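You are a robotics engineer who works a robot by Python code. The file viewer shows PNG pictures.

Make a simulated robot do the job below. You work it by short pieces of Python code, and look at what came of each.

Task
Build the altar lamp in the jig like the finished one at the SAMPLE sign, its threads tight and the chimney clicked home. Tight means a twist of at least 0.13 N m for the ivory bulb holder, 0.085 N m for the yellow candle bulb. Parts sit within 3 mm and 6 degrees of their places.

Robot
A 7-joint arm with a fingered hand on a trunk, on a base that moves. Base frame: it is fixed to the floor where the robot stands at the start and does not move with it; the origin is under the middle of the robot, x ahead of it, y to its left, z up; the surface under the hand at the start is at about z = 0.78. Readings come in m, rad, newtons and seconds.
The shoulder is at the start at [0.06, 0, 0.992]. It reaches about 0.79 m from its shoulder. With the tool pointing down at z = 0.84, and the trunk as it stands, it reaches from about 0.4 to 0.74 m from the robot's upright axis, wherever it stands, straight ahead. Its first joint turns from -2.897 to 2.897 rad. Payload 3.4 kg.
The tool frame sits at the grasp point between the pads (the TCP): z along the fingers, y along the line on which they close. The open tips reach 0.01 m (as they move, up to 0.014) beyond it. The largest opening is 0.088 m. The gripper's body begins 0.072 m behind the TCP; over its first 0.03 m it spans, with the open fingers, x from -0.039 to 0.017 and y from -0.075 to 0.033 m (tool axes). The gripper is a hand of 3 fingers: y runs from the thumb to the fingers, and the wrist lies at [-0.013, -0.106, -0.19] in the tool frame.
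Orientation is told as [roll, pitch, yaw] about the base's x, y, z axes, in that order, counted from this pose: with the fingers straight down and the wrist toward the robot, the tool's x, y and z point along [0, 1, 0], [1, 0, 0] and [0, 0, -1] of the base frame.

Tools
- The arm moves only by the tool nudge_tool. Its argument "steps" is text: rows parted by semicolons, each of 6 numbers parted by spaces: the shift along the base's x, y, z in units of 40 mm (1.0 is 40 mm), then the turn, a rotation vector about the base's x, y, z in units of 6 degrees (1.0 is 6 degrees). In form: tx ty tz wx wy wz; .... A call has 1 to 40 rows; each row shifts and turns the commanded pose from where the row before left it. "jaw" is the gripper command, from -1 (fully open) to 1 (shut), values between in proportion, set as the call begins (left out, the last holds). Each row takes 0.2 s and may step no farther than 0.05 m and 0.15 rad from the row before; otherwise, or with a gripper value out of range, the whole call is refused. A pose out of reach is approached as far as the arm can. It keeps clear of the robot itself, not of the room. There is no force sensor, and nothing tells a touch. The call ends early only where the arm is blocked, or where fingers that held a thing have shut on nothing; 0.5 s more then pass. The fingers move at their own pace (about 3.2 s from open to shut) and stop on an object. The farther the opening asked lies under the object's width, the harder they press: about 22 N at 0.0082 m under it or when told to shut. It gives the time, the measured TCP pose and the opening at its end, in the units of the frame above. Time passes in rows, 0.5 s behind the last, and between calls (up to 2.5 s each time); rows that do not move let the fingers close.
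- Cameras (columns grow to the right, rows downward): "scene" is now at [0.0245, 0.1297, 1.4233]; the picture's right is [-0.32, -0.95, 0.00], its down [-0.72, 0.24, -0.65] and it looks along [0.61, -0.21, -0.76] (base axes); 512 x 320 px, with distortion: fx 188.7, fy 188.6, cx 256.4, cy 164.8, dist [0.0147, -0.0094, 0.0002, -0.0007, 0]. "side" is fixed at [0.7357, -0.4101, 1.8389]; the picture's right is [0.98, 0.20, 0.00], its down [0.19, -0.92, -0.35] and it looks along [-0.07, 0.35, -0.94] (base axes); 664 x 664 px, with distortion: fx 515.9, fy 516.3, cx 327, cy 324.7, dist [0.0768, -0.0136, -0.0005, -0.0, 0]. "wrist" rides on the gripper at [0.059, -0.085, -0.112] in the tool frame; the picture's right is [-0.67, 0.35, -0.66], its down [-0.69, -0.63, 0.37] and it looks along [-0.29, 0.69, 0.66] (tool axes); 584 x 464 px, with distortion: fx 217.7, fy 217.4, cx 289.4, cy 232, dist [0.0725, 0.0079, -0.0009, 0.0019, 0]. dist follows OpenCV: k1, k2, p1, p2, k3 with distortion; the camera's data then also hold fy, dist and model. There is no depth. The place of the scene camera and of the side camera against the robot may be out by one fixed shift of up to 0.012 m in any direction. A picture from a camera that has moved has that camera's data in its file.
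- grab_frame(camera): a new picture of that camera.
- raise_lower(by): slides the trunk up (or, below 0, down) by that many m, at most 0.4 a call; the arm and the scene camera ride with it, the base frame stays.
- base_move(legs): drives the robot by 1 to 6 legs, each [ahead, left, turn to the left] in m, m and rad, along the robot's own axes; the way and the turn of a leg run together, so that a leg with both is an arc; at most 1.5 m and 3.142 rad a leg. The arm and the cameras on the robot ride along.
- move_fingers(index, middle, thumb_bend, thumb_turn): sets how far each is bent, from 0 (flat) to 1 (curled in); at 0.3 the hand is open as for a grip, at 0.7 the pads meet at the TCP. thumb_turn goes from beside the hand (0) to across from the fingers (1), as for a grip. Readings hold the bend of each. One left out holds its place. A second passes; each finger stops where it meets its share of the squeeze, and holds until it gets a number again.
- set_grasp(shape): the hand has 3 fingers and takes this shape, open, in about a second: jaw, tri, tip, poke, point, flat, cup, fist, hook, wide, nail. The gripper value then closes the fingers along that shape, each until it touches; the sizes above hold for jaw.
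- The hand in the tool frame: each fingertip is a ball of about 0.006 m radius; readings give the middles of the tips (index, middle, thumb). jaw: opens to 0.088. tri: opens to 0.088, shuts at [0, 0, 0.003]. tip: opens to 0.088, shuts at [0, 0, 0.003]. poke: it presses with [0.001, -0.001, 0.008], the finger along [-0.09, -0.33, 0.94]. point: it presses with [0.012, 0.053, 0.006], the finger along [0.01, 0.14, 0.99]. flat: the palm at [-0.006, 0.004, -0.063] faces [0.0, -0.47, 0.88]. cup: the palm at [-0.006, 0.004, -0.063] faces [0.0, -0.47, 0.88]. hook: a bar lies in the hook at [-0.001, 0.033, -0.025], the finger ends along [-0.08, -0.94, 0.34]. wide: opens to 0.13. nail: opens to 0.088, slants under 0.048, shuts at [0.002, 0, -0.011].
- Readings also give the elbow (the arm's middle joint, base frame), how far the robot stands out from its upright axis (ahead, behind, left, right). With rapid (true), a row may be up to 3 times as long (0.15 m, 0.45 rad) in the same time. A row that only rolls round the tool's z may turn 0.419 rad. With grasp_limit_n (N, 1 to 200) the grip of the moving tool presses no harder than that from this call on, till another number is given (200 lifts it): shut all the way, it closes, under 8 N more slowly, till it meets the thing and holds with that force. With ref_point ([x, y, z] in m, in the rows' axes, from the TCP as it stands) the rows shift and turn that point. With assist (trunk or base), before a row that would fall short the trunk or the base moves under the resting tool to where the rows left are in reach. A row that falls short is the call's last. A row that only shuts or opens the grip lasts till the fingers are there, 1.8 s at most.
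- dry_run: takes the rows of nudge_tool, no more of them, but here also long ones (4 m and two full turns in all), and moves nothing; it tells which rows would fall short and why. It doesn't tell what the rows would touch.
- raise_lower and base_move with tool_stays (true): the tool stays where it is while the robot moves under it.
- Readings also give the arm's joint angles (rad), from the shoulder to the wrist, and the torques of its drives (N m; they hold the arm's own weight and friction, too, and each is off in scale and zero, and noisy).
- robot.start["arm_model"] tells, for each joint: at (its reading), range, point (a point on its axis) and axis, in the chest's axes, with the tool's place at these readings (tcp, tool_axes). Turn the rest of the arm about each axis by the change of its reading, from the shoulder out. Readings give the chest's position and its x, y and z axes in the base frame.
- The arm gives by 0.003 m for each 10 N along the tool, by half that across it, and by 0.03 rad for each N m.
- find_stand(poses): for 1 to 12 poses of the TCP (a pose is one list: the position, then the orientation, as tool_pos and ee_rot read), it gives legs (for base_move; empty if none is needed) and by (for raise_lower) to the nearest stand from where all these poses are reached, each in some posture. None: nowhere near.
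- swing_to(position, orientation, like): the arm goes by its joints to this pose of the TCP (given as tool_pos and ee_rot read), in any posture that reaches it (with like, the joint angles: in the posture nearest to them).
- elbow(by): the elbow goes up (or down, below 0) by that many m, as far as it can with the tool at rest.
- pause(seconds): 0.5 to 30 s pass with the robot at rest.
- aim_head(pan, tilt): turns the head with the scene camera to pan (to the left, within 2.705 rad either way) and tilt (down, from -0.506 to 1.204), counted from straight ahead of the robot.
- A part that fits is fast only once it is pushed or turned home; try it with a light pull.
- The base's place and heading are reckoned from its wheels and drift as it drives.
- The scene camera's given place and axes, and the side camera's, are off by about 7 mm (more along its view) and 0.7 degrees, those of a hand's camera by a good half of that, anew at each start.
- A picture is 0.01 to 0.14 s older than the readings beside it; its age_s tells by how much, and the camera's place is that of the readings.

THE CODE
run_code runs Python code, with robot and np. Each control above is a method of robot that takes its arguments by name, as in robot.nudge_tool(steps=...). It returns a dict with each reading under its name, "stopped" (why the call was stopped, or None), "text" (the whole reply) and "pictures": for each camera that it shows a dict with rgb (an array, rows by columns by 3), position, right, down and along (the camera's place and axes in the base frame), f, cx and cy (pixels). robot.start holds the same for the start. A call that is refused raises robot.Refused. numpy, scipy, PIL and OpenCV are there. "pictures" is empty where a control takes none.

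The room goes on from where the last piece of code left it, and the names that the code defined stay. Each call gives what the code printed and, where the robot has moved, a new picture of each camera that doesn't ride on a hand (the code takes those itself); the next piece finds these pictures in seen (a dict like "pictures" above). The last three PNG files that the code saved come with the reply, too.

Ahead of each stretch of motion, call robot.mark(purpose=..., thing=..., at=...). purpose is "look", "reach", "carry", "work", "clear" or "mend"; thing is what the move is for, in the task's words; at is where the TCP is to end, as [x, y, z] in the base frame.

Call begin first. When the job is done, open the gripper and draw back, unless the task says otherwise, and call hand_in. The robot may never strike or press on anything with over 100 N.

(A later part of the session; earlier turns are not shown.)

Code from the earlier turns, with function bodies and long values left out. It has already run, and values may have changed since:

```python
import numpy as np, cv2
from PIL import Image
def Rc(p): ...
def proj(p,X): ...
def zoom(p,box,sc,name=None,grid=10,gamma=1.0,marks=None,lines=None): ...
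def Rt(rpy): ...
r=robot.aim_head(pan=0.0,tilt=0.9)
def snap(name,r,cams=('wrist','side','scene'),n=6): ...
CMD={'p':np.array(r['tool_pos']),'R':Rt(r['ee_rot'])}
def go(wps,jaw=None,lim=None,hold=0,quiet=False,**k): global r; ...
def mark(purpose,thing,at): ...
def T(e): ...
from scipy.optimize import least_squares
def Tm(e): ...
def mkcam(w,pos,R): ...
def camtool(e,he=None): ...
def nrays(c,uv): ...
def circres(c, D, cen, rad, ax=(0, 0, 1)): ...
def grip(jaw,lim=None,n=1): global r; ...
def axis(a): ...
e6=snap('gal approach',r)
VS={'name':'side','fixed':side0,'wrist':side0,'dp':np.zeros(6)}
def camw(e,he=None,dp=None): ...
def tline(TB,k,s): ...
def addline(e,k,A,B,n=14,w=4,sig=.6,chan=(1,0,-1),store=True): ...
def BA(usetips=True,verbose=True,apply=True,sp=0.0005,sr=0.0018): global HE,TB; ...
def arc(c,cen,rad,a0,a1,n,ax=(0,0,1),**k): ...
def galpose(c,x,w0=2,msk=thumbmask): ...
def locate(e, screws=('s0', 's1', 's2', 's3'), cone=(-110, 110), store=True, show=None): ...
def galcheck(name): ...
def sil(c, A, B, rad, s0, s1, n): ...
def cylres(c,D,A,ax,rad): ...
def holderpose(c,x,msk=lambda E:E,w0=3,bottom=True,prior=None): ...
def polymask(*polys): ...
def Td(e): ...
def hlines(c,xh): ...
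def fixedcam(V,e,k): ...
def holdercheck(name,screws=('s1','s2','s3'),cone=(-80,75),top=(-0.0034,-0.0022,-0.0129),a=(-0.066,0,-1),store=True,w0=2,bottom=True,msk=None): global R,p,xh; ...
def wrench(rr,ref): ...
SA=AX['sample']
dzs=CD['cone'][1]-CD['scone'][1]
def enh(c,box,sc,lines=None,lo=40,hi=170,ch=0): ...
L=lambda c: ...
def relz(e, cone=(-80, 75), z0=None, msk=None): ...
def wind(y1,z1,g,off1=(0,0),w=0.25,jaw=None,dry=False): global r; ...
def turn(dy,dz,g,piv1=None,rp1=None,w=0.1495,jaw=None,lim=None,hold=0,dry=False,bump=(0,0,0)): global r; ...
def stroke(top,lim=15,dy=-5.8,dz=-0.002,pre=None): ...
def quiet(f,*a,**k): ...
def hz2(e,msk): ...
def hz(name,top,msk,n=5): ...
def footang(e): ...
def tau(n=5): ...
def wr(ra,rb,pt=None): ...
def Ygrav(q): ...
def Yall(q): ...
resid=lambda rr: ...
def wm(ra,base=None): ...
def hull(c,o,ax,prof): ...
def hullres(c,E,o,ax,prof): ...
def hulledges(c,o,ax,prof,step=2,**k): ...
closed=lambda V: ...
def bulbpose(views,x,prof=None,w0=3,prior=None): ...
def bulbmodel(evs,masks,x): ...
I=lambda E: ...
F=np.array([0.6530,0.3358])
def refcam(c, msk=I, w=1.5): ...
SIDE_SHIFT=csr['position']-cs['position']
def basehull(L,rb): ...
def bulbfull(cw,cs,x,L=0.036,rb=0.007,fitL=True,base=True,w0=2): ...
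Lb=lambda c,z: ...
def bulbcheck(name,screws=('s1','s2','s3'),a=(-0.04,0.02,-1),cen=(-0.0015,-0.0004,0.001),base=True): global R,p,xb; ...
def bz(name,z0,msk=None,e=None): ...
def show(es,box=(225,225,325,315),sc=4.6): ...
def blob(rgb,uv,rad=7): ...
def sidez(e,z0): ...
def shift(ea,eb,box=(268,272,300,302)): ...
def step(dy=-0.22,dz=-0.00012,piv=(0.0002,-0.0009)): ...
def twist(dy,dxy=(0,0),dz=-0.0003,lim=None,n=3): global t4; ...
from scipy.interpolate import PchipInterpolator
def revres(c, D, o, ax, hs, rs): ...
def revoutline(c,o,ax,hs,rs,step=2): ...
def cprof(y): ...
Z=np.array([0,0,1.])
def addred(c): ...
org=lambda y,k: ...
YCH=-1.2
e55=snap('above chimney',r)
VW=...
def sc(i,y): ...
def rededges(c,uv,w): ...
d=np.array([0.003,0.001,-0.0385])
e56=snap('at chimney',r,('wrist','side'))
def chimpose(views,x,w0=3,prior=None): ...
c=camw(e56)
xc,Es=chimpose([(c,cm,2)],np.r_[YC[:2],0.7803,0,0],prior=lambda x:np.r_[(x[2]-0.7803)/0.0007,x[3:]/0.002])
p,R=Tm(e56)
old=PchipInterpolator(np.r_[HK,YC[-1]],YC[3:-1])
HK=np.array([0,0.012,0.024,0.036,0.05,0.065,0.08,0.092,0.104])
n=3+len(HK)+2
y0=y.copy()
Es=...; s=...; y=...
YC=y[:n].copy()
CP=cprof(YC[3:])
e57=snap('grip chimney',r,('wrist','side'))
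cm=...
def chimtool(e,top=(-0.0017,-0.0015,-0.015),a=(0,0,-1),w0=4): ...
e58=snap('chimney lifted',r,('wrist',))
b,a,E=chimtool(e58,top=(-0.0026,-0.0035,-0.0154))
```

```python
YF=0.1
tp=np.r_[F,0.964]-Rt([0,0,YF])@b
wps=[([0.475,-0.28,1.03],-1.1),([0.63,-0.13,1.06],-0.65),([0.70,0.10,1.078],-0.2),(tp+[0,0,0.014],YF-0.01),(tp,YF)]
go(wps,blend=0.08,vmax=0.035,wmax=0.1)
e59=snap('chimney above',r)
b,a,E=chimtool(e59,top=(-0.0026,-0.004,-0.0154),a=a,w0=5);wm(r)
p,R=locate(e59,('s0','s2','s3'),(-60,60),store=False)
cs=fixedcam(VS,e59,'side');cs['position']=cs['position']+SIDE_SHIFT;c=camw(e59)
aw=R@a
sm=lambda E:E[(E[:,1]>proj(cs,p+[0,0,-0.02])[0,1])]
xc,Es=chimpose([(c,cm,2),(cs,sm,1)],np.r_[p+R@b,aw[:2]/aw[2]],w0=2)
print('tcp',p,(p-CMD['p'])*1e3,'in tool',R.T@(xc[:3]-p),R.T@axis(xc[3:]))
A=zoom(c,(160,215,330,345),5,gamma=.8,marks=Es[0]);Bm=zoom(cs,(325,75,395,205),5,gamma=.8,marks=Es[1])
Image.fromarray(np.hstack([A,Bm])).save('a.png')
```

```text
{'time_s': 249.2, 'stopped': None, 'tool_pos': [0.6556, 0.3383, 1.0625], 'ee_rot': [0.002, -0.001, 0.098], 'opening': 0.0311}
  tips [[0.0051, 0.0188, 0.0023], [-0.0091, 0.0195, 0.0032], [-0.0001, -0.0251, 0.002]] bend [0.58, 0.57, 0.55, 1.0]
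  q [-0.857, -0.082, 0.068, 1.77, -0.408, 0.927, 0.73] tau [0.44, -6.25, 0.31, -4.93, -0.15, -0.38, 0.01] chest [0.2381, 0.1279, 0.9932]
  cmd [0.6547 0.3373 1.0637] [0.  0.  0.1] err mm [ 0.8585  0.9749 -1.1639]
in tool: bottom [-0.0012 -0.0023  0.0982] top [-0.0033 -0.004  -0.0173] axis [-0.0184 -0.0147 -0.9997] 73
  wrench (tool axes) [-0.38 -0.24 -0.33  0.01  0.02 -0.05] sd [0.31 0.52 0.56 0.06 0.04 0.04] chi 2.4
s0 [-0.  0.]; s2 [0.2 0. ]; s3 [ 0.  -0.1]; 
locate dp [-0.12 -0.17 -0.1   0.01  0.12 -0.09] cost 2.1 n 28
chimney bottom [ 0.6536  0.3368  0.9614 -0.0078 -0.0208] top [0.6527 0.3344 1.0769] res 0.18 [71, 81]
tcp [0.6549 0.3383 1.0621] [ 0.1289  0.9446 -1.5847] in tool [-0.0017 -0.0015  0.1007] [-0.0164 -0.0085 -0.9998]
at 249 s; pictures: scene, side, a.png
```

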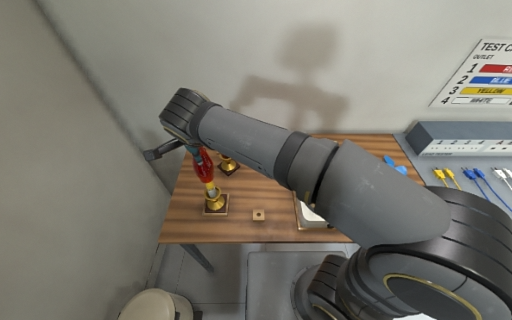

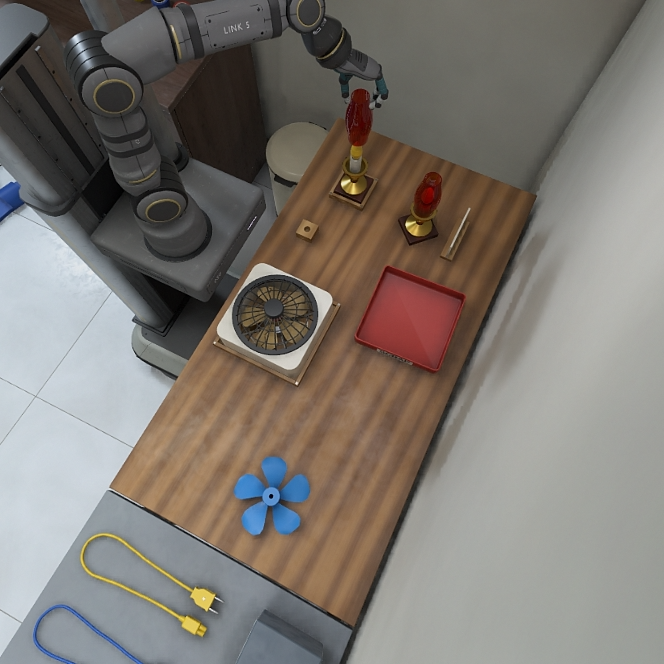

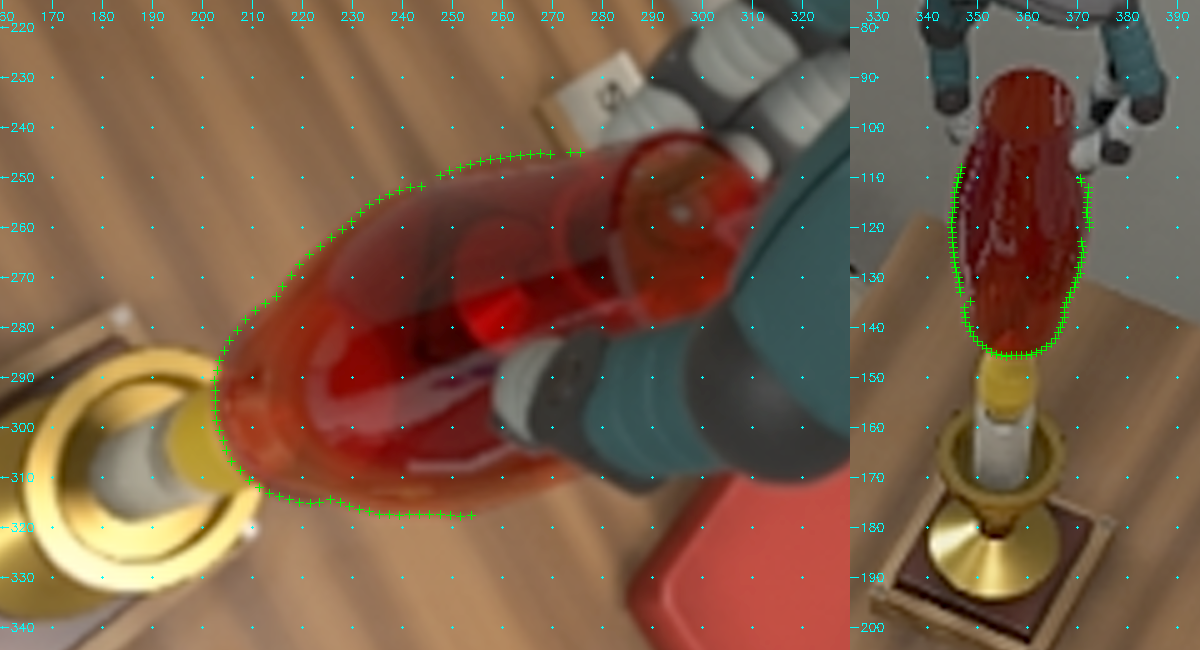

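```python
cb=np.array([-0.0015,-0.0018,0.100]);eul=[-0.018,0.010,YF]
off=np.array([0.0002,0.0005,-0.001])
tp=np.r_[F,0.8765]-Rt(eul)@cb-off
go([(tp+[0,0,0.075],eul),(tp,eul)],vmax=0.016,blend=0.005)
def chimcheck(name,zcut=None,bt=None,a=(-0.0164,-0.0085,-1),msk=None):
    global p,R,xc
    e=snap(name,r,('wrist','side'))
    p,R=quiet(locate,e,('s0','s2','s3'),(-60,60),store=False)
    cs=fixedcam(VS,e,'side');cs['position']=cs['position']+SIDE_SHIFT;c=camw(e)
    aw=R@np.array(a);x0=np.r_[p+R@cb,aw[:2]/aw[2]] if bt is None else np.r_[F,bt,0,0]
    vt=proj(cs,x0[:3]+[0,0,0.1155])[0,1];vb=proj(cs,x0[:3]+[0,0,0.08])[0,1]
    m0=msk or cm
    sm=lambda E:E[((E[:,1]>vb)|(E[:,1]<vt))&((E[:,1]<162) if zcut else True)]
    ucut=proj(c,np.r_[F,0.885])[0,0]
    wmk=(lambda E:(lambda Q:Q[Q[:,0]>ucut])(m0(E))) if zcut else m0
    xc,Es=chimpose([(c,wmk,2),(cs,sm,1)],x0,w0=2.5);e['xc']=xc
    print('tcp',p,(p-CMD['p'])*1e3,'in tool',R.T@(xc[:3]-p),R.T@axis(xc[3:]));e['w']=wm(r)
    A=zoom(c,(160,215,330,345),5,gamma=.8,marks=Es[0]);Bm=zoom(cs,(325,105,390,205),6.5,gamma=.8,marks=Es[1][::2])
    Image.fromarray(np.hstack([A,Bm])).save('a.png');return e
e60=chimcheck('chimney over')
```

```text
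{'time_s': 251.3, 'stopped': None, 'tool_pos': [0.6543, 0.3405, 0.9774], 'ee_rot': [-0.02, 0.011, 0.099], 'opening': 0.0295}
  tips [[0.0042, 0.0187, 0.004], [-0.0096, 0.0212, 0.0019], [-0.0011, -0.025, 0.0025]] bend [0.57, 0.57, 0.55, 1.0]
  q [-0.845, -0.017, 0.093, 1.974, -0.538, 0.714, 0.901] tau [0.33, -5.94, 0.49, -4.81, -0.28, -0.41, 0.08] chest [0.2381, 0.128, 0.9932]
  cmd [0.6553 0.3389 0.9774] [-0.018  0.01   0.1  ] err mm [-0.9561  1.6373 -0.0338]
chimney bottom [ 0.654   0.334   0.8728 -0.0202  0.0399] top [0.6517 0.3386 0.9883] res 0.25 [60, 91]
tcp [0.6546 0.3393 0.9772] [-0.6433  0.4806 -0.2629] in tool [-0.0033 -0.      0.1044] [ 0.0233 -0.0267 -0.9994]
  wrench (tool axes) [ 0.12  1.2   0.52 -0.01 -0.    0.03] sd [0.33 0.58 0.63 0.06 0.04 0.04] chi 1.1
at 251 s; pictures: scene, side, a.png
```

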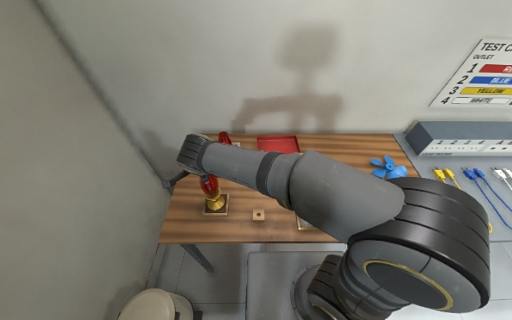

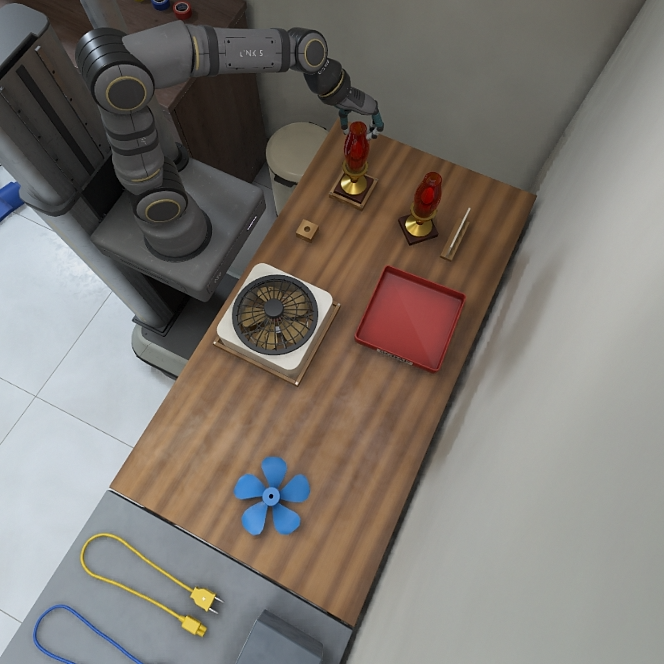

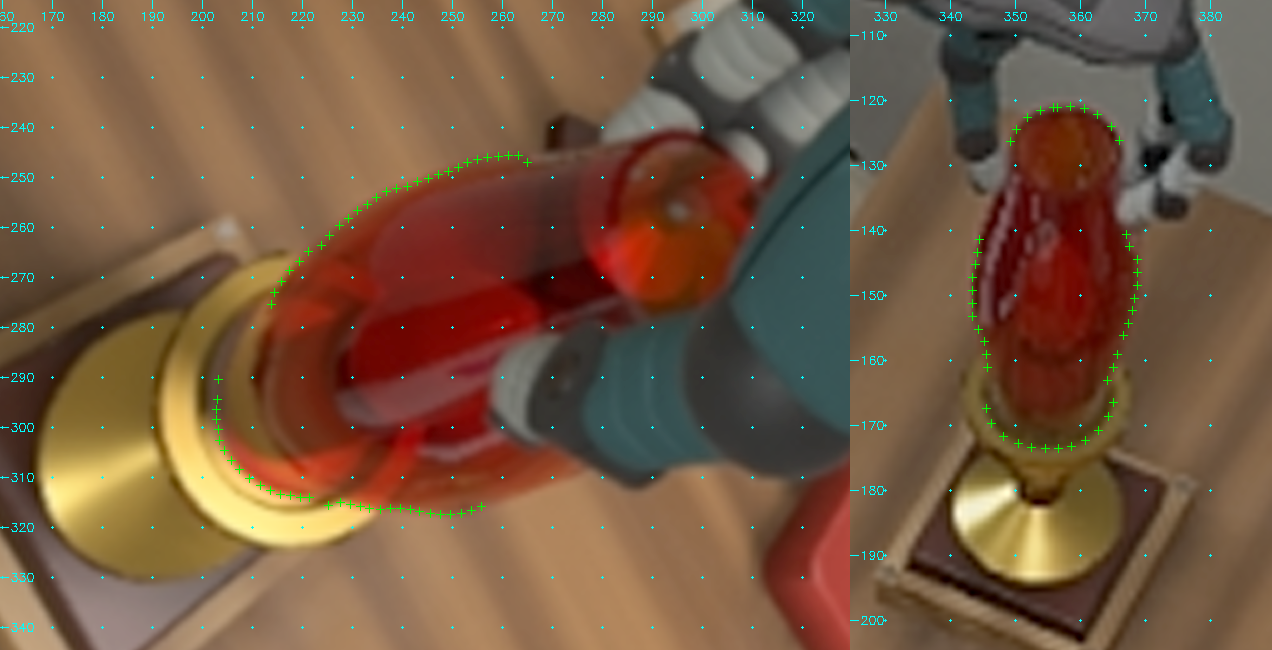

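```python
print(p+R@cb,R@np.array([-0.0164,-0.0085,-1]))
e60=chimcheck('chimney over',zcut=True)
c=camw(e60)
Image.fromarray(np.hstack([zoom(e59['wrist'],(185,235,320,330),5,gamma=.8),zoom(c,(185,235,320,330),5,gamma=.8)])).save('b.png')
```

```text
[0.6521 0.3357 0.8772] [0.0019 0.0022 1.0002]
chimney bottom [ 0.6522  0.337   0.876   0.0061 -0.0149] top [0.6529 0.3353 0.9916] res 0.2 [37, 65]
tcp [0.6546 0.3393 0.9772] [-0.6552  0.4715 -0.2626] in tool [-0.0002 -0.0016  0.1012] [-0.0338 -0.0059 -0.9994]
  wrench (tool axes) [ 0.12  1.2   0.52 -0.01 -0.    0.03] sd [0.33 0.58 0.63 0.06 0.04 0.04] chi 1.1
at 251 s; pictures: a.png, b.png
```

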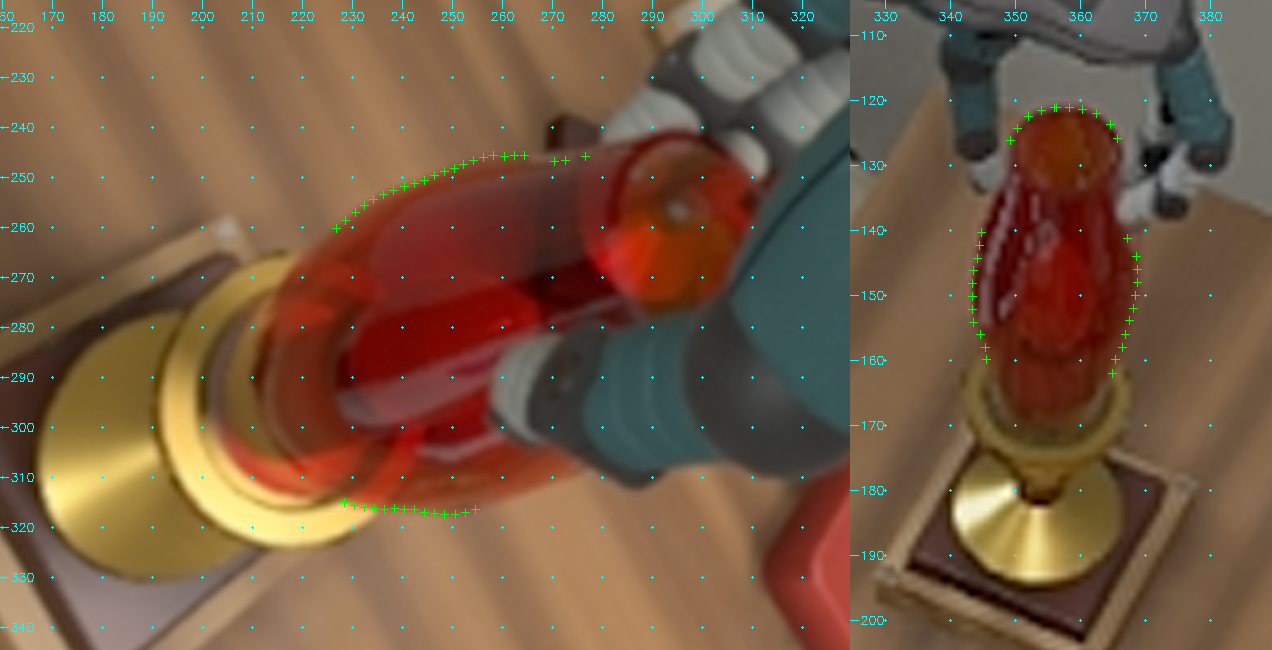

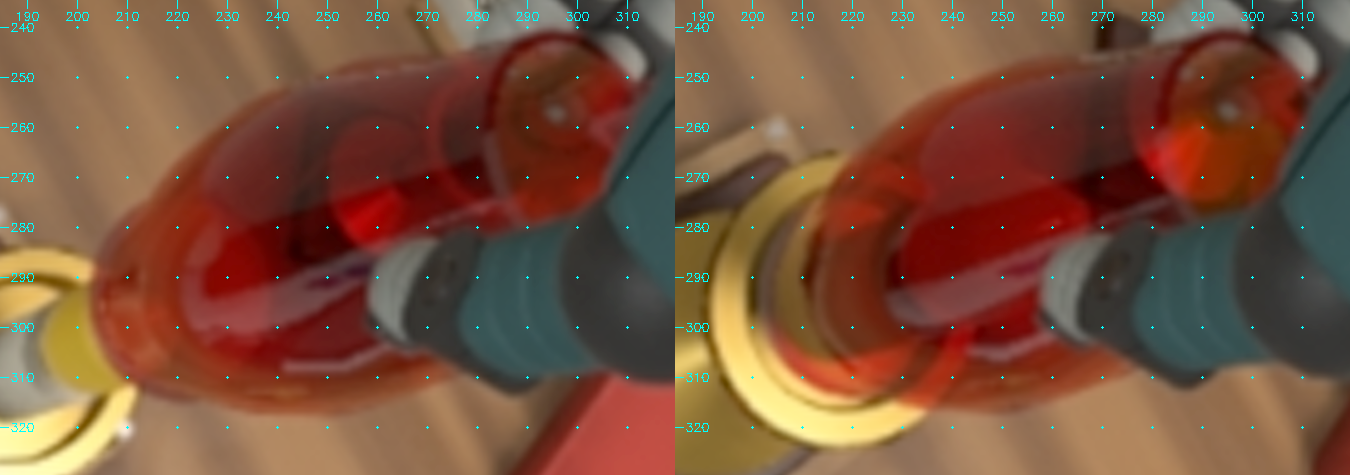

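```python
mark('work','red chimney',np.r_[CMD['p'][:2],0.964])
go([(CMD['p']+[0.0008,0,-0.002],eul),(CMD['p']+[0.0008,0,-0.011],eul)],vmax=0.004,blend=0.001)
e61=chimcheck('chimney in',zcut=True)
```

```text
{'time_s': 252.5, 'stopped': None, 'tool_pos': [0.6558, 0.3397, 0.9676], 'ee_rot': [-0.018, 0.011, 0.1], 'opening': 0.0296}
  tips [[0.0042, 0.0187, 0.004], [-0.0096, 0.0212, 0.0019], [-0.0011, -0.025, 0.0025]] bend [0.57, 0.57, 0.55, 1.0]
  q [-0.845, -0.002, 0.094, 1.991, -0.559, 0.686, 0.927] tau [-0.16, -5.99, 0.75, -4.09, -0.13, -0.21, 0.06] chest [0.238, 0.1279, 0.9933]
  cmd [0.6561 0.3389 0.9664] [-0.018  0.01   0.1  ] err mm [-0.2561  0.8373  1.1662]
chimney bottom [0.6534 0.3359 0.8637 0.0024 0.0101] top [0.6537 0.337  0.9792] res 0.2 [33, 59]
tcp [0.6557 0.3396 0.9666] [-0.3199  0.7442  0.1432] in tool [-0.0017 -0.0015  0.1029] [-0.0078 -0.0077 -0.9999]
  wrench (tool axes) [ 0.13 -0.43  0.94 -0.02 -0.    0.02] sd [0.33 0.59 0.65 0.06 0.04 0.04] chi 1.8
at 253 s; pictures: scene, side, a.png
```

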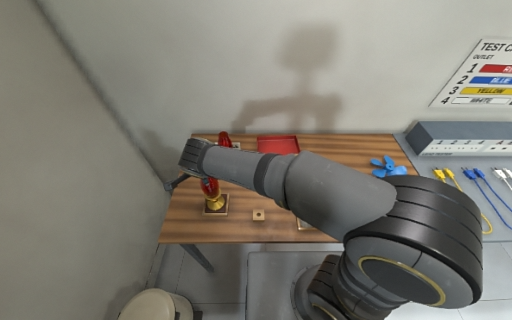

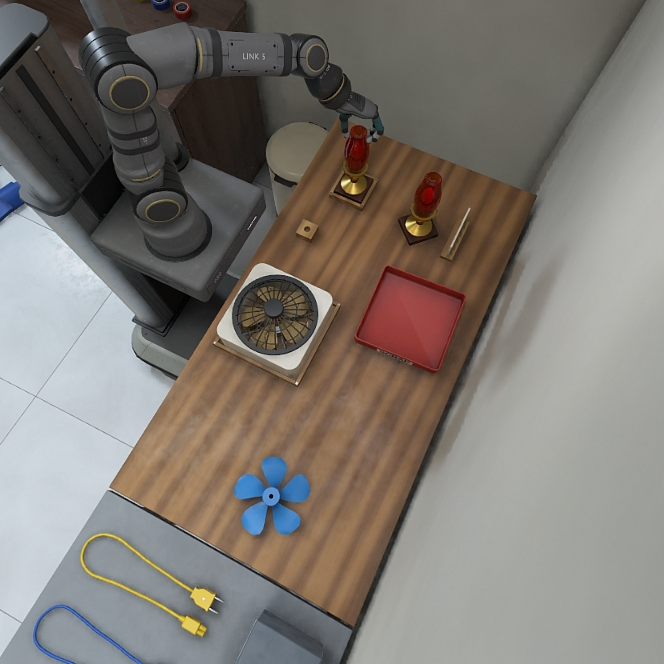

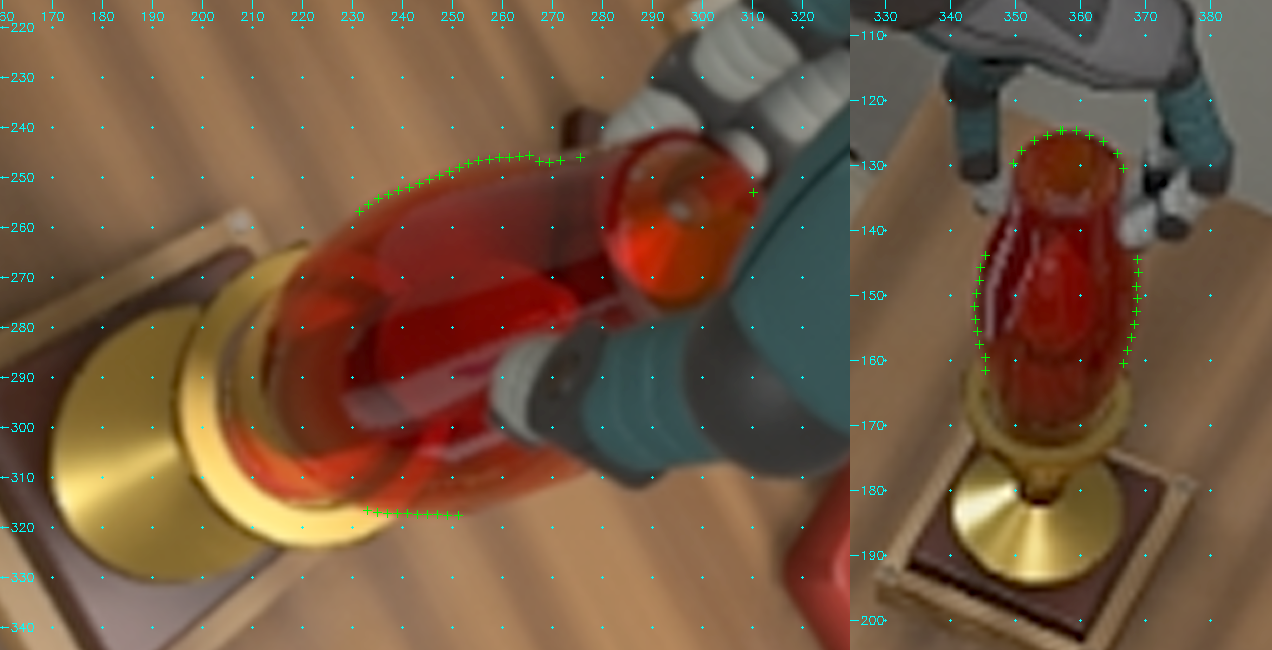

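```python
def rimz(e,z0):
    c=camw(e);x=np.r_[F,z0];v=c['position'][:2]-F;u=np.array([-v[1],v[0]])/np.linalg.norm(v)
    cs=fixedcam(VS,e,'side');cs['position']=cs['position']+SIDE_SHIFT
    for w in (2.5,1.3):
        E=np.vstack([arc(c,x,0.0172,-175,-95,20,w=w,chan=(-.3,1,0),sign=1,thr=3),arc(c,x,0.0172,-85,-20,16,w=w,chan=(.5,1,.5),sign=1,thr=3)]);D=nrays(c,E)
        Ds=nrays(cs,arc(cs,x,0.0172,100,260,20,w=min(w,1.5),chan=(-.3,1,0),sign=1,thr=3))
        x=least_squares(lambda x:np.r_[circres(c,D,x,0.0172),circres(cs,Ds,x,0.0172)],x,x_scale=1e-3,loss='soft_l1',f_scale=.3).x
    p,R=Td(e);print(e['name'],'rim',(x*1e3).round(2),'in tool',(R.T@(x-p)*1e3).round(2),'tcp z',round(p[2]*1e3,2));return x
rimz(e60,0.992);rimz(e61,0.9815)
go([(CMD['p']+[-0.0002,-0.0003,-0.005],eul)],vmax=0.002,lim=18)
e62=chimcheck('chimney press',zcut=True);rimz(e62,0.980)
```

```text
chimney over rim [652.81 335.93 991.08] in tool [ -3.47  -2.26 -13.82] tcp z 977.17
chimney in rim [654.1  336.16 980.41] in tool [ -3.52  -2.12 -13.76] tcp z 966.58
{'time_s': 253.6, 'stopped': None, 'tool_pos': [0.6548, 0.3402, 0.965], 'ee_rot': [-0.016, 0.007, 0.099], 'opening': 0.029}
  tips [[0.0061, 0.0185, 0.0036], [-0.0099, 0.0208, 0.0025], [-0.0002, -0.0249, 0.0018]] bend [0.59, 0.57, 0.55, 1.0]
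  q [-0.843, -0.002, 0.096, 2.0, -0.569, 0.675, 0.939] tau [1.25, -2.69, -0.4, -0.79, 0.02, 0.8, -0.14] chest [0.2362, 0.1279, 0.9924]
  cmd [0.6559 0.3386 0.9614] [-0.018  0.01   0.1  ] err mm [-1.0561  1.6373  3.5662]
chimney bottom [ 0.6519  0.3371  0.8647  0.0177 -0.0183] top [0.654  0.3349 0.9802] res 0.16 [29, 58]
tcp [0.6551 0.34   0.965 ] [-0.7639  1.3996  3.578 ] in tool [-0.001  -0.0028  0.1003] [-0.0356  0.0094 -0.9993]
  wrench (tool axes) [-2.68 -0.74  8.48  0.01  0.01 -0.04] sd [0.33 0.6  0.65 0.06 0.04 0.04] chi 1.7
chimney press rim [653.44 335.48 979.64] in tool [ -4.52  -2.19 -14.55] tcp z 965.01
at 254 s; pictures: scene, side, a.png
```

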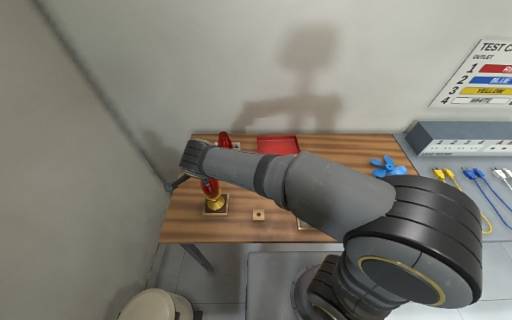

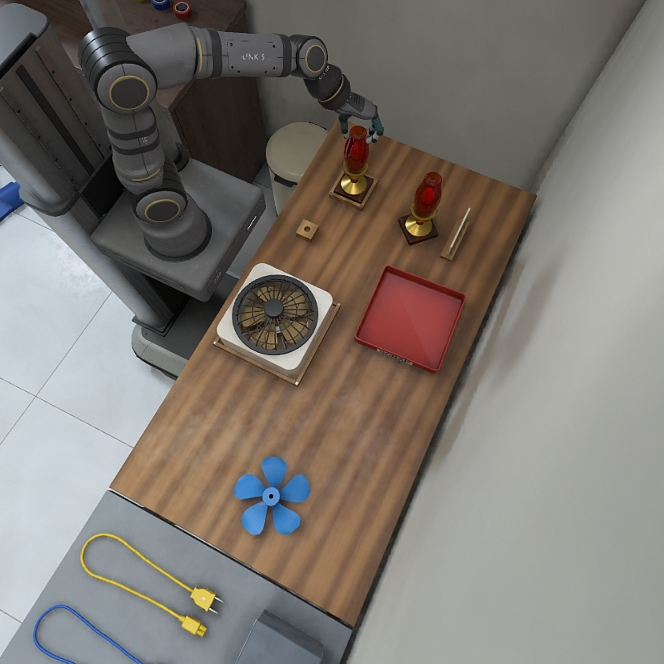

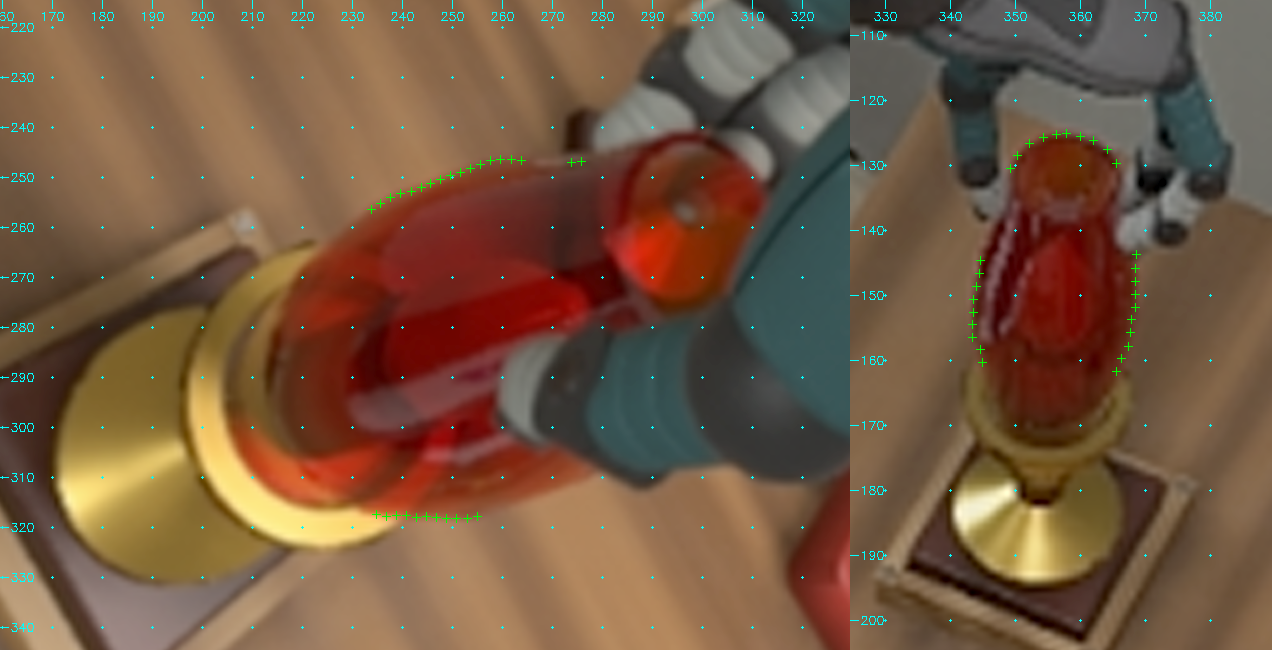

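```python
def rimside(e,cen,z0):
    cs=fixedcam(VS,e,'side');x=np.array([z0,0])
    for w in (1.5,1.2):
        Ds=nrays(cs,arc(cs,np.r_[cen+[x[1],0],x[0]],0.0172,115,245,24,w=w,chan=(-.3,1,0),sign=1,thr=3))
        x=least_squares(lambda x:circres(cs,Ds,np.r_[cen+[x[1],0],x[0]],0.0172),x,x_scale=1e-3,loss='soft_l1',f_scale=.3).x
    return x*1e3
print('sample rim (jig level)',rimside(e55,SA,0.969)+[dzs*1e3,0],'mine',rimside(e61,F,0.98),rimside(e62,F,0.98))
c6=camw(e6);D=nrays(c6,arc(c6,np.r_[SA,0.969],0.0172,100,260,20,w=2,chan=(-.3,1,0),sign=1));print('sample by hand cam',(least_squares(lambda z:circres(c6,D,np.r_[SA,z],0.0172),[0.969]).x+dzs)*1e3)
go([(CMD['p']+[0,0.0004,-0.004],eul)],vmax=0.002)
e63=chimcheck('chimney press2',zcut=True);rimz(e63,0.979);print(rimside(e63,F,0.98))
```

```text
sample rim (jig level) [979.6871   0.1222] mine [980.6798   1.5263] [979.0618   0.6997]
sample by hand cam [980.3395]
{'time_s': 254.7, 'stopped': None, 'tool_pos': [0.6549, 0.3408, 0.9635], 'ee_rot': [-0.015, 0.005, 0.1], 'opening': 0.0295}
  tips [[0.0061, 0.0185, 0.0036], [-0.0094, 0.0202, 0.0035], [-0.0002, -0.0249, 0.0018]] bend [0.59, 0.57, 0.55, 1.0]
  q [-0.845, 0.002, 0.096, 1.998, -0.574, 0.672, 0.948] tau [0.51, 0.36, 0.32, 0.95, 0.38, 0.85, -0.04] chest [0.2358, 0.1276, 0.9924]
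  cmd [0.6559 0.339  0.9574] [-0.018  0.01   0.1  ] err mm [-0.9561  1.8373  6.0662]
chimney bottom [ 0.6521  0.3372  0.8645  0.0147 -0.016 ] top [0.6538 0.3354 0.98  ] res 0.17 [29, 58]
tcp [0.6555 0.3402 0.9641] [-0.3435  1.2603  6.6229] in tool [-0.0012 -0.0034  0.0996] [-0.0314  0.0092 -0.9995]
  wrench (tool axes) [-0.61  0.32 14.87 -0.   -0.01  0.05] sd [0.33 0.6  0.65 0.06 0.04 0.04] chi 1.0
chimney press2 rim [653.3  335.97 979.39] in tool [ -4.23  -2.68 -15.26] tcp z 964.06
[979.4177   0.6444]
at 255 s; pictures: scene, side, a.png
```

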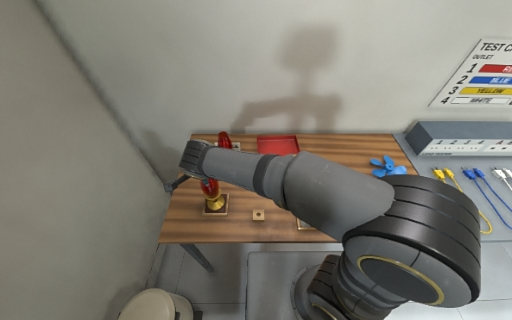

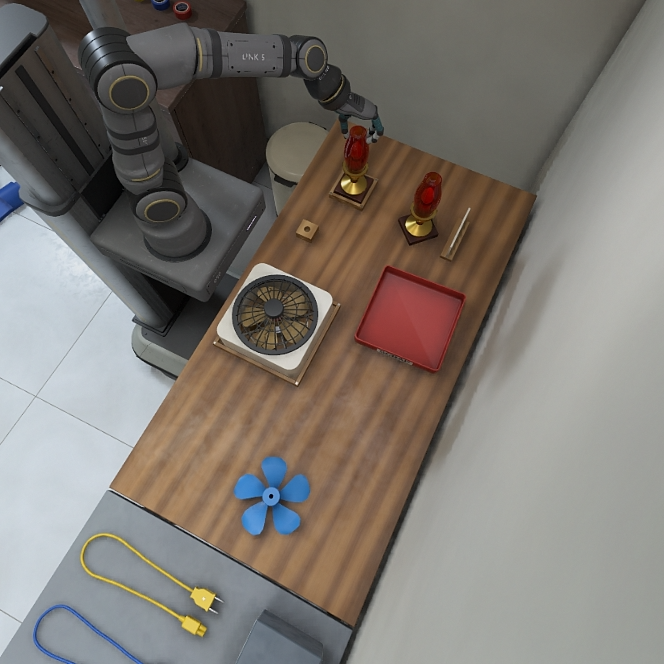

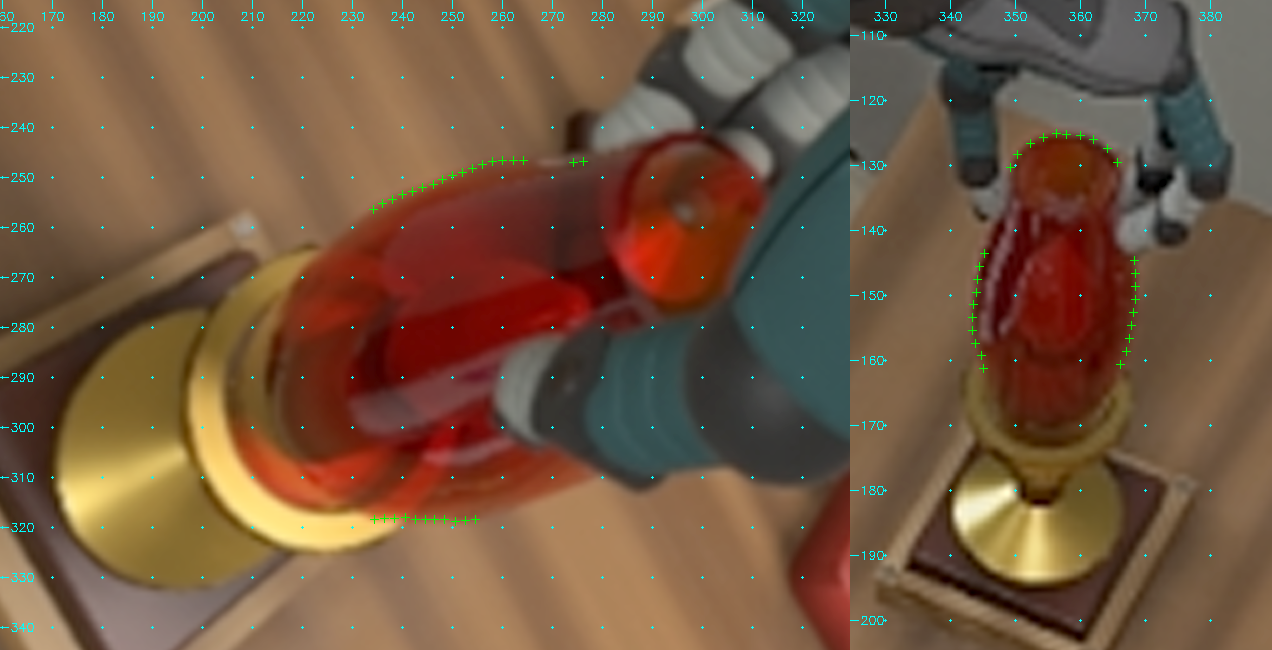

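```python
mark('work','red chimney',np.r_[CMD['p'][:2],0.967])
go([(np.r_[CMD['p'][:2]+[-0.0003,0],0.9675],eul)],vmax=0.003)
e64=chimcheck('chimney pull',zcut=True);rimz(e64,0.98);print(rimside(e64,F,0.98))
def galside(e):
    cs=fixedcam(VS,e,'side');out=[]
    for z,rad,ch_ in ((0.8088,0.0308,(1,1,-1)),):
        D=nrays(cs,arc(cs,np.r_[F,z],rad,-80,80,24,w=1.5,chan=ch_,sign=-1));out.append(least_squares(lambda x:circres(cs,D,np.r_[F,x],rad),[z]).x[0]*1e3)
    return out
print([galside(e) for e in (e55,e61,e63,e64)])
```

```text
{'time_s': 256.3, 'stopped': None, 'tool_pos': [0.656, 0.3398, 0.9652], 'ee_rot': [-0.018, 0.01, 0.101], 'opening': 0.0294}
  tips [[0.0051, 0.0189, 0.0027], [-0.0092, 0.0203, 0.0027], [0.0007, -0.025, 0.0017]] bend [0.58, 0.57, 0.55, 1.0]
  q [-0.841, -0.003, 0.096, 1.993, -0.559, 0.684, 0.927] tau [0.19, -7.23, 0.28, -5.98, -0.41, -0.52, 0.1] chest [0.2373, 0.1271, 0.9921]
  cmd [0.6556 0.339  0.9675] [-0.018  0.01   0.1  ] err mm [ 0.4439  0.8373 -2.3   ]
chimney bottom [ 0.652   0.3377  0.8651  0.0177 -0.0271] top [0.654  0.3346 0.9806] res 0.2 [32, 60]
tcp [0.6556 0.3396 0.9648] [ 0.0657  0.5906 -2.6527] in tool [ 0.0004 -0.0027  0.0998] [-0.047   0.0039 -0.9989]
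  wrench (tool axes) [-0.18  0.96 -2.58 -0.01 -0.    0.04] sd [0.33 0.6  0.65 0.06 0.04 0.04] chi 0.7
chimney pull rim [653.35 336.11 979.04] in tool [ -3.46  -2.76 -14.1 ] tcp z 964.85
[979.4905   0.9166]
[[np.float64(808.8007435613688)], [np.float64(808.7248332164677)], [np.float64(808.4040994778652)], [np.float64(808.6203803501722)]]
at 256 s; pictures: scene, side, a.png
```

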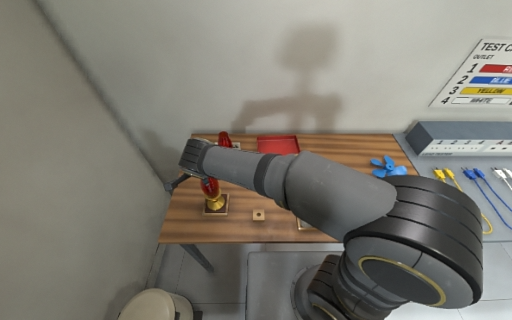

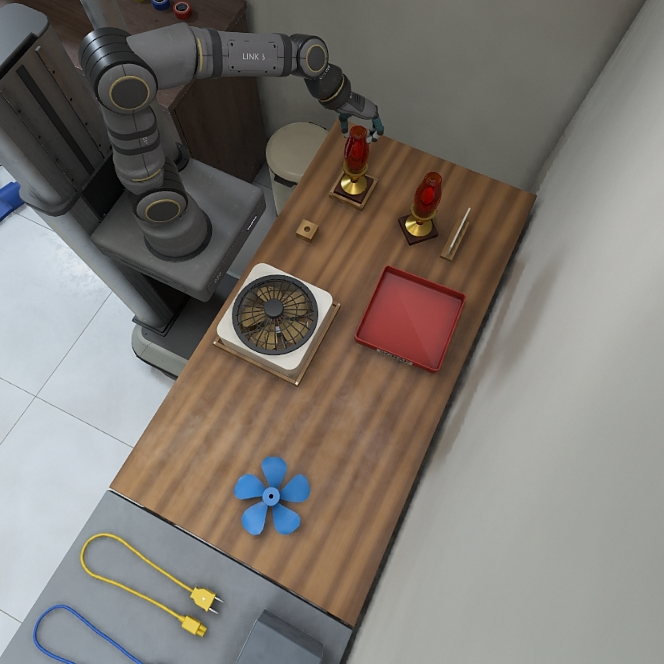

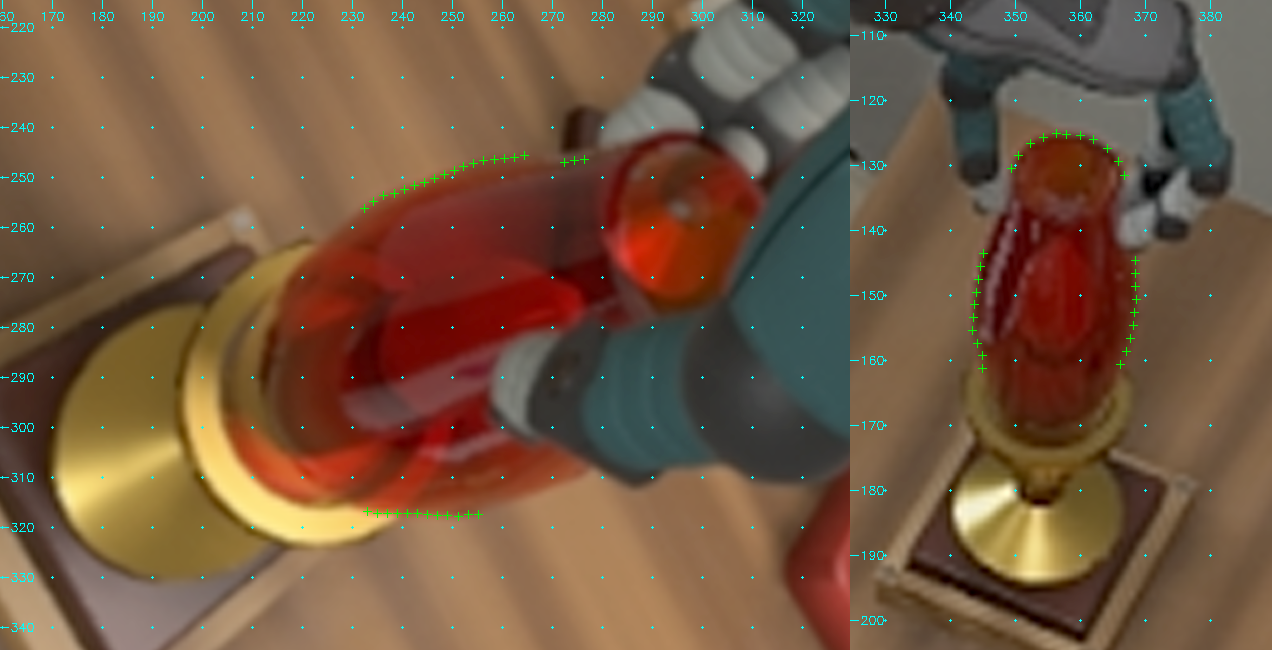

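```python
go([(CMD['p']+[0,0,0.002],eul)],vmax=0.002)
e65=chimcheck('chimney pull2',zcut=True);rimz(e65,0.98);print(rimside(e65,F,0.98),galside(e65))
```

```text
{'time_s': 257.2, 'stopped': None, 'tool_pos': [0.6555, 0.3398, 0.9677], 'ee_rot': [-0.018, 0.01, 0.101], 'opening': 0.0284}
  tips [[0.0039, 0.0183, 0.0037], [-0.0092, 0.0203, 0.0027], [0.0011, -0.0233, 0.0023]] bend [0.58, 0.57, 0.55, 1.0]
  q [-0.841, -0.005, 0.096, 1.99, -0.553, 0.689, 0.922] tau [-0.27, -9.1, 0.61, -7.05, -0.47, -0.57, 0.13] chest [0.2375, 0.1271, 0.9921]
  cmd [0.6556 0.339  0.9695] [-0.018  0.01   0.1  ] err mm [-0.0561  0.8373 -1.8   ]
chimney bottom [0.6527 0.336  0.8651 0.0175 0.0026] top [0.6547 0.3363 0.9806] res 0.21 [30, 59]
tcp [0.6553 0.34   0.968 ] [-0.2788  1.069  -1.5481] in tool [-0.0019 -0.0019  0.103 ] [-0.0169  0.0071 -0.9998]
  wrench (tool axes) [-0.37 -1.   -6.85 -0.02 -0.01  0.07] sd [0.33 0.59 0.65 0.06 0.04 0.04] chi 1.8
chimney pull2 rim [654.22 335.91 980.8 ] in tool [ -4.23  -1.6  -12.76] tcp z 967.95
[980.6365   1.4825] [np.float64(810.034720161157)]
at 257 s; pictures: scene, side, a.png
```

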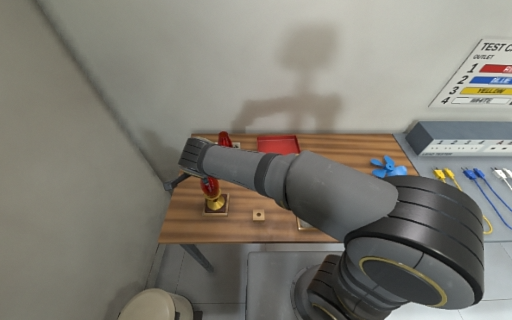

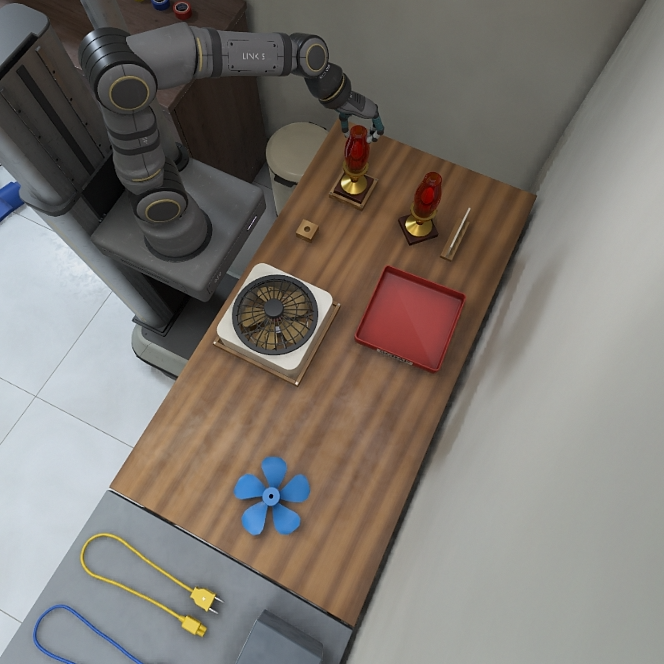

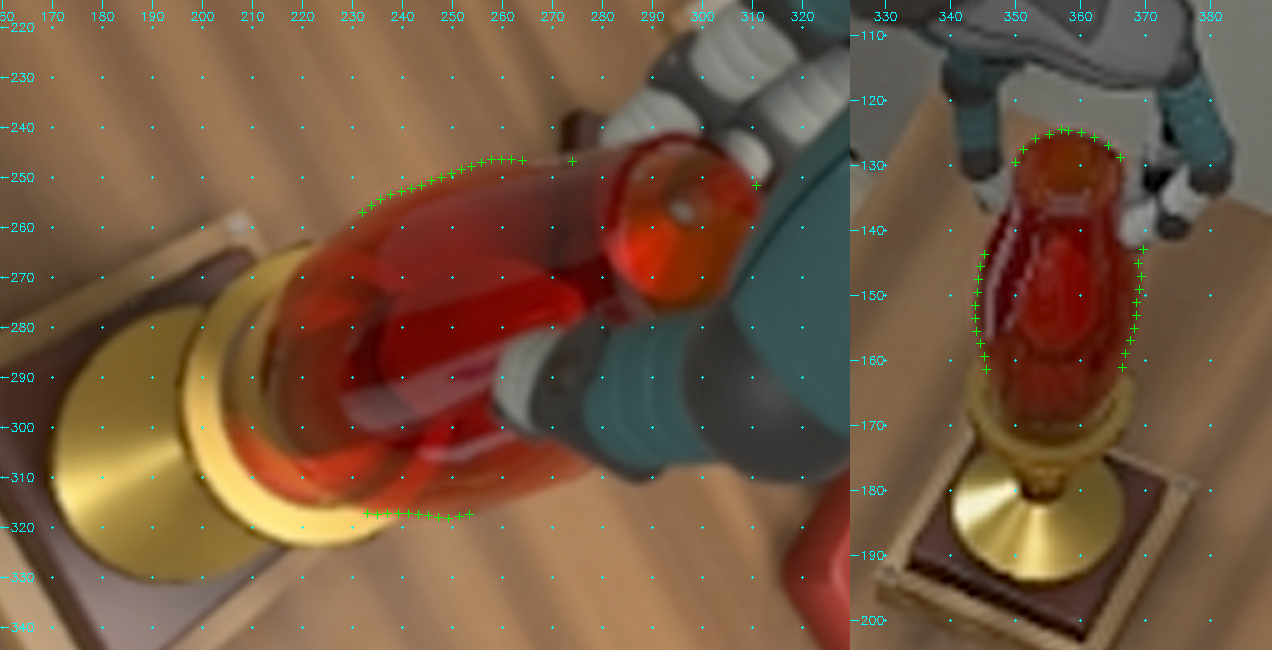

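```python
print(CMD['p'], eul)
tgt=np.r_[CMD['p'][:2],0.9630]
mark('work','red chimney',tgt)
r=go([(tgt,eul)],vmax=0.003)
print(r['text'][:900])
print(wm(r))
e=snap('reseat',r)
print(rimside(e,F,0.98), galside(e))
```

```text
[0.6556 0.339  0.9695] [-0.018, 0.01, 0.1]
{'time_s': 258.5, 'stopped': None, 'tool_pos': [0.6562, 0.3398, 0.965], 'ee_rot': [-0.017, 0.009, 0.098], 'opening': 0.0302}
  tips [[0.0053, 0.0184, 0.0026], [-0.0094, 0.0204, 0.0031], [0.0009, -0.0249, 0.0021]] bend [0.59, 0.57, 0.55, 1.0]
  q [-0.841, -0.002, 0.098, 1.997, -0.567, 0.681, 0.937] tau [0.33, -4.12, 0.65, -3.52, -0.08, 0.09, 0.04] chest [0.2369, 0.1269, 0.9922]
  cmd [0.6556 0.339  0.963 ] [-0.018  0.01   0.1  ] err mm [0.6439 0.8373 2.    ]
time_s: 258.5
tool_pos: [0.6562, 0.3398, 0.965]
ee_rot: [-0.017, 0.009, 0.098]
opening: 0.0302
shape: jaw
bend: [0.59, 0.57, 0.55, 1.0]
fingertips: [[0.0053, 0.0184, 0.0026], [-0.0094, 0.0204, 0.0031], [0.0009, -0.0249, 0.0021]]
joint angles: [-0.841, -0.002, 0.098, 1.997, -0.567, 0.681, 0.937]
joint torques: [0.33, -4.12, 0.65, -3.52, -0.08, 0.09, 0.04]
elbow: [0.3212, 0.1309, 1.2548]
joints allow a turn about the tool's z of: [2.094, -0.349]
trunk travel left (down, up): [-0.465, 0.125]
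robot x, y, heading: [0.2402, 0.1261, -0.263]
stands out: [0.403, 0.278, 0.354, 0.272]
chest position: [0.2369, 0.1269, 0.9922]
chest axes: [[0.9664, -0.2571, 0.0008], [0.2571, 0.9664, -0.0008], [-0.0006, 0.001, 1.0]]
head pan, tilt: [0.0, 0.901]
  wrench (tool axes) [-0.31  0.12  3.77 -0.   -0.01  0.05] sd [0.33 0.6  0.65 0.06 0.04 0.04] chi 2.0
[-0.3134  0.1169  3.7661 -0.0008 -0.0127  0.0472]
[979.2388   0.586 ] [np.float64(808.3967117703091)]
at 259 s; pictures: scene, side
```

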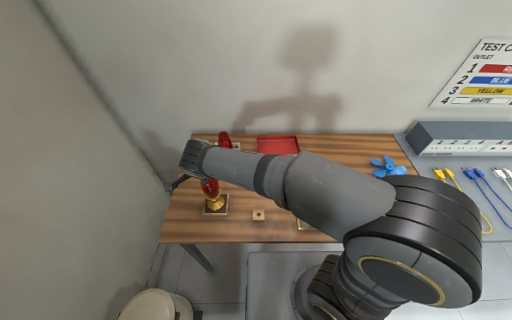

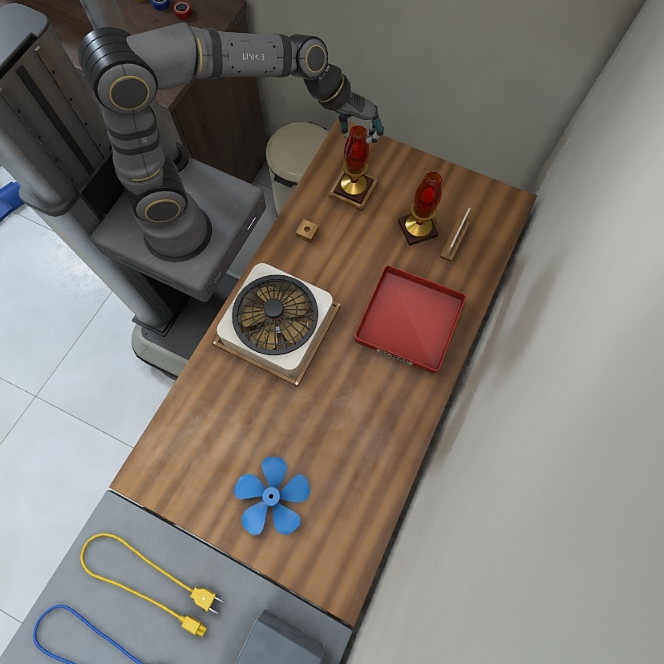

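```python
p0=CMD['p'].copy()
p1=np.r_[p0[:2],1.03]
p2=np.array([0.645,0.22,1.09])
d1=(p1-p0)/0.04; d2=(p2-p1)/0.04
print(robot.dry_run(steps=f"{d1[0]} {d1[1]} {d1[2]} 0 0 0; {d2[0]} {d2[1]} {d2[2]} 0 0 0")['text'][:600])
```

```text
every row is in reach
fingertips at the last pose, as now bent (base frame): [[0.662, 0.227, 1.087], [0.666, 0.213, 1.087], [0.62, 0.219, 1.088]]
at 259 s; pictures: scene, side
```

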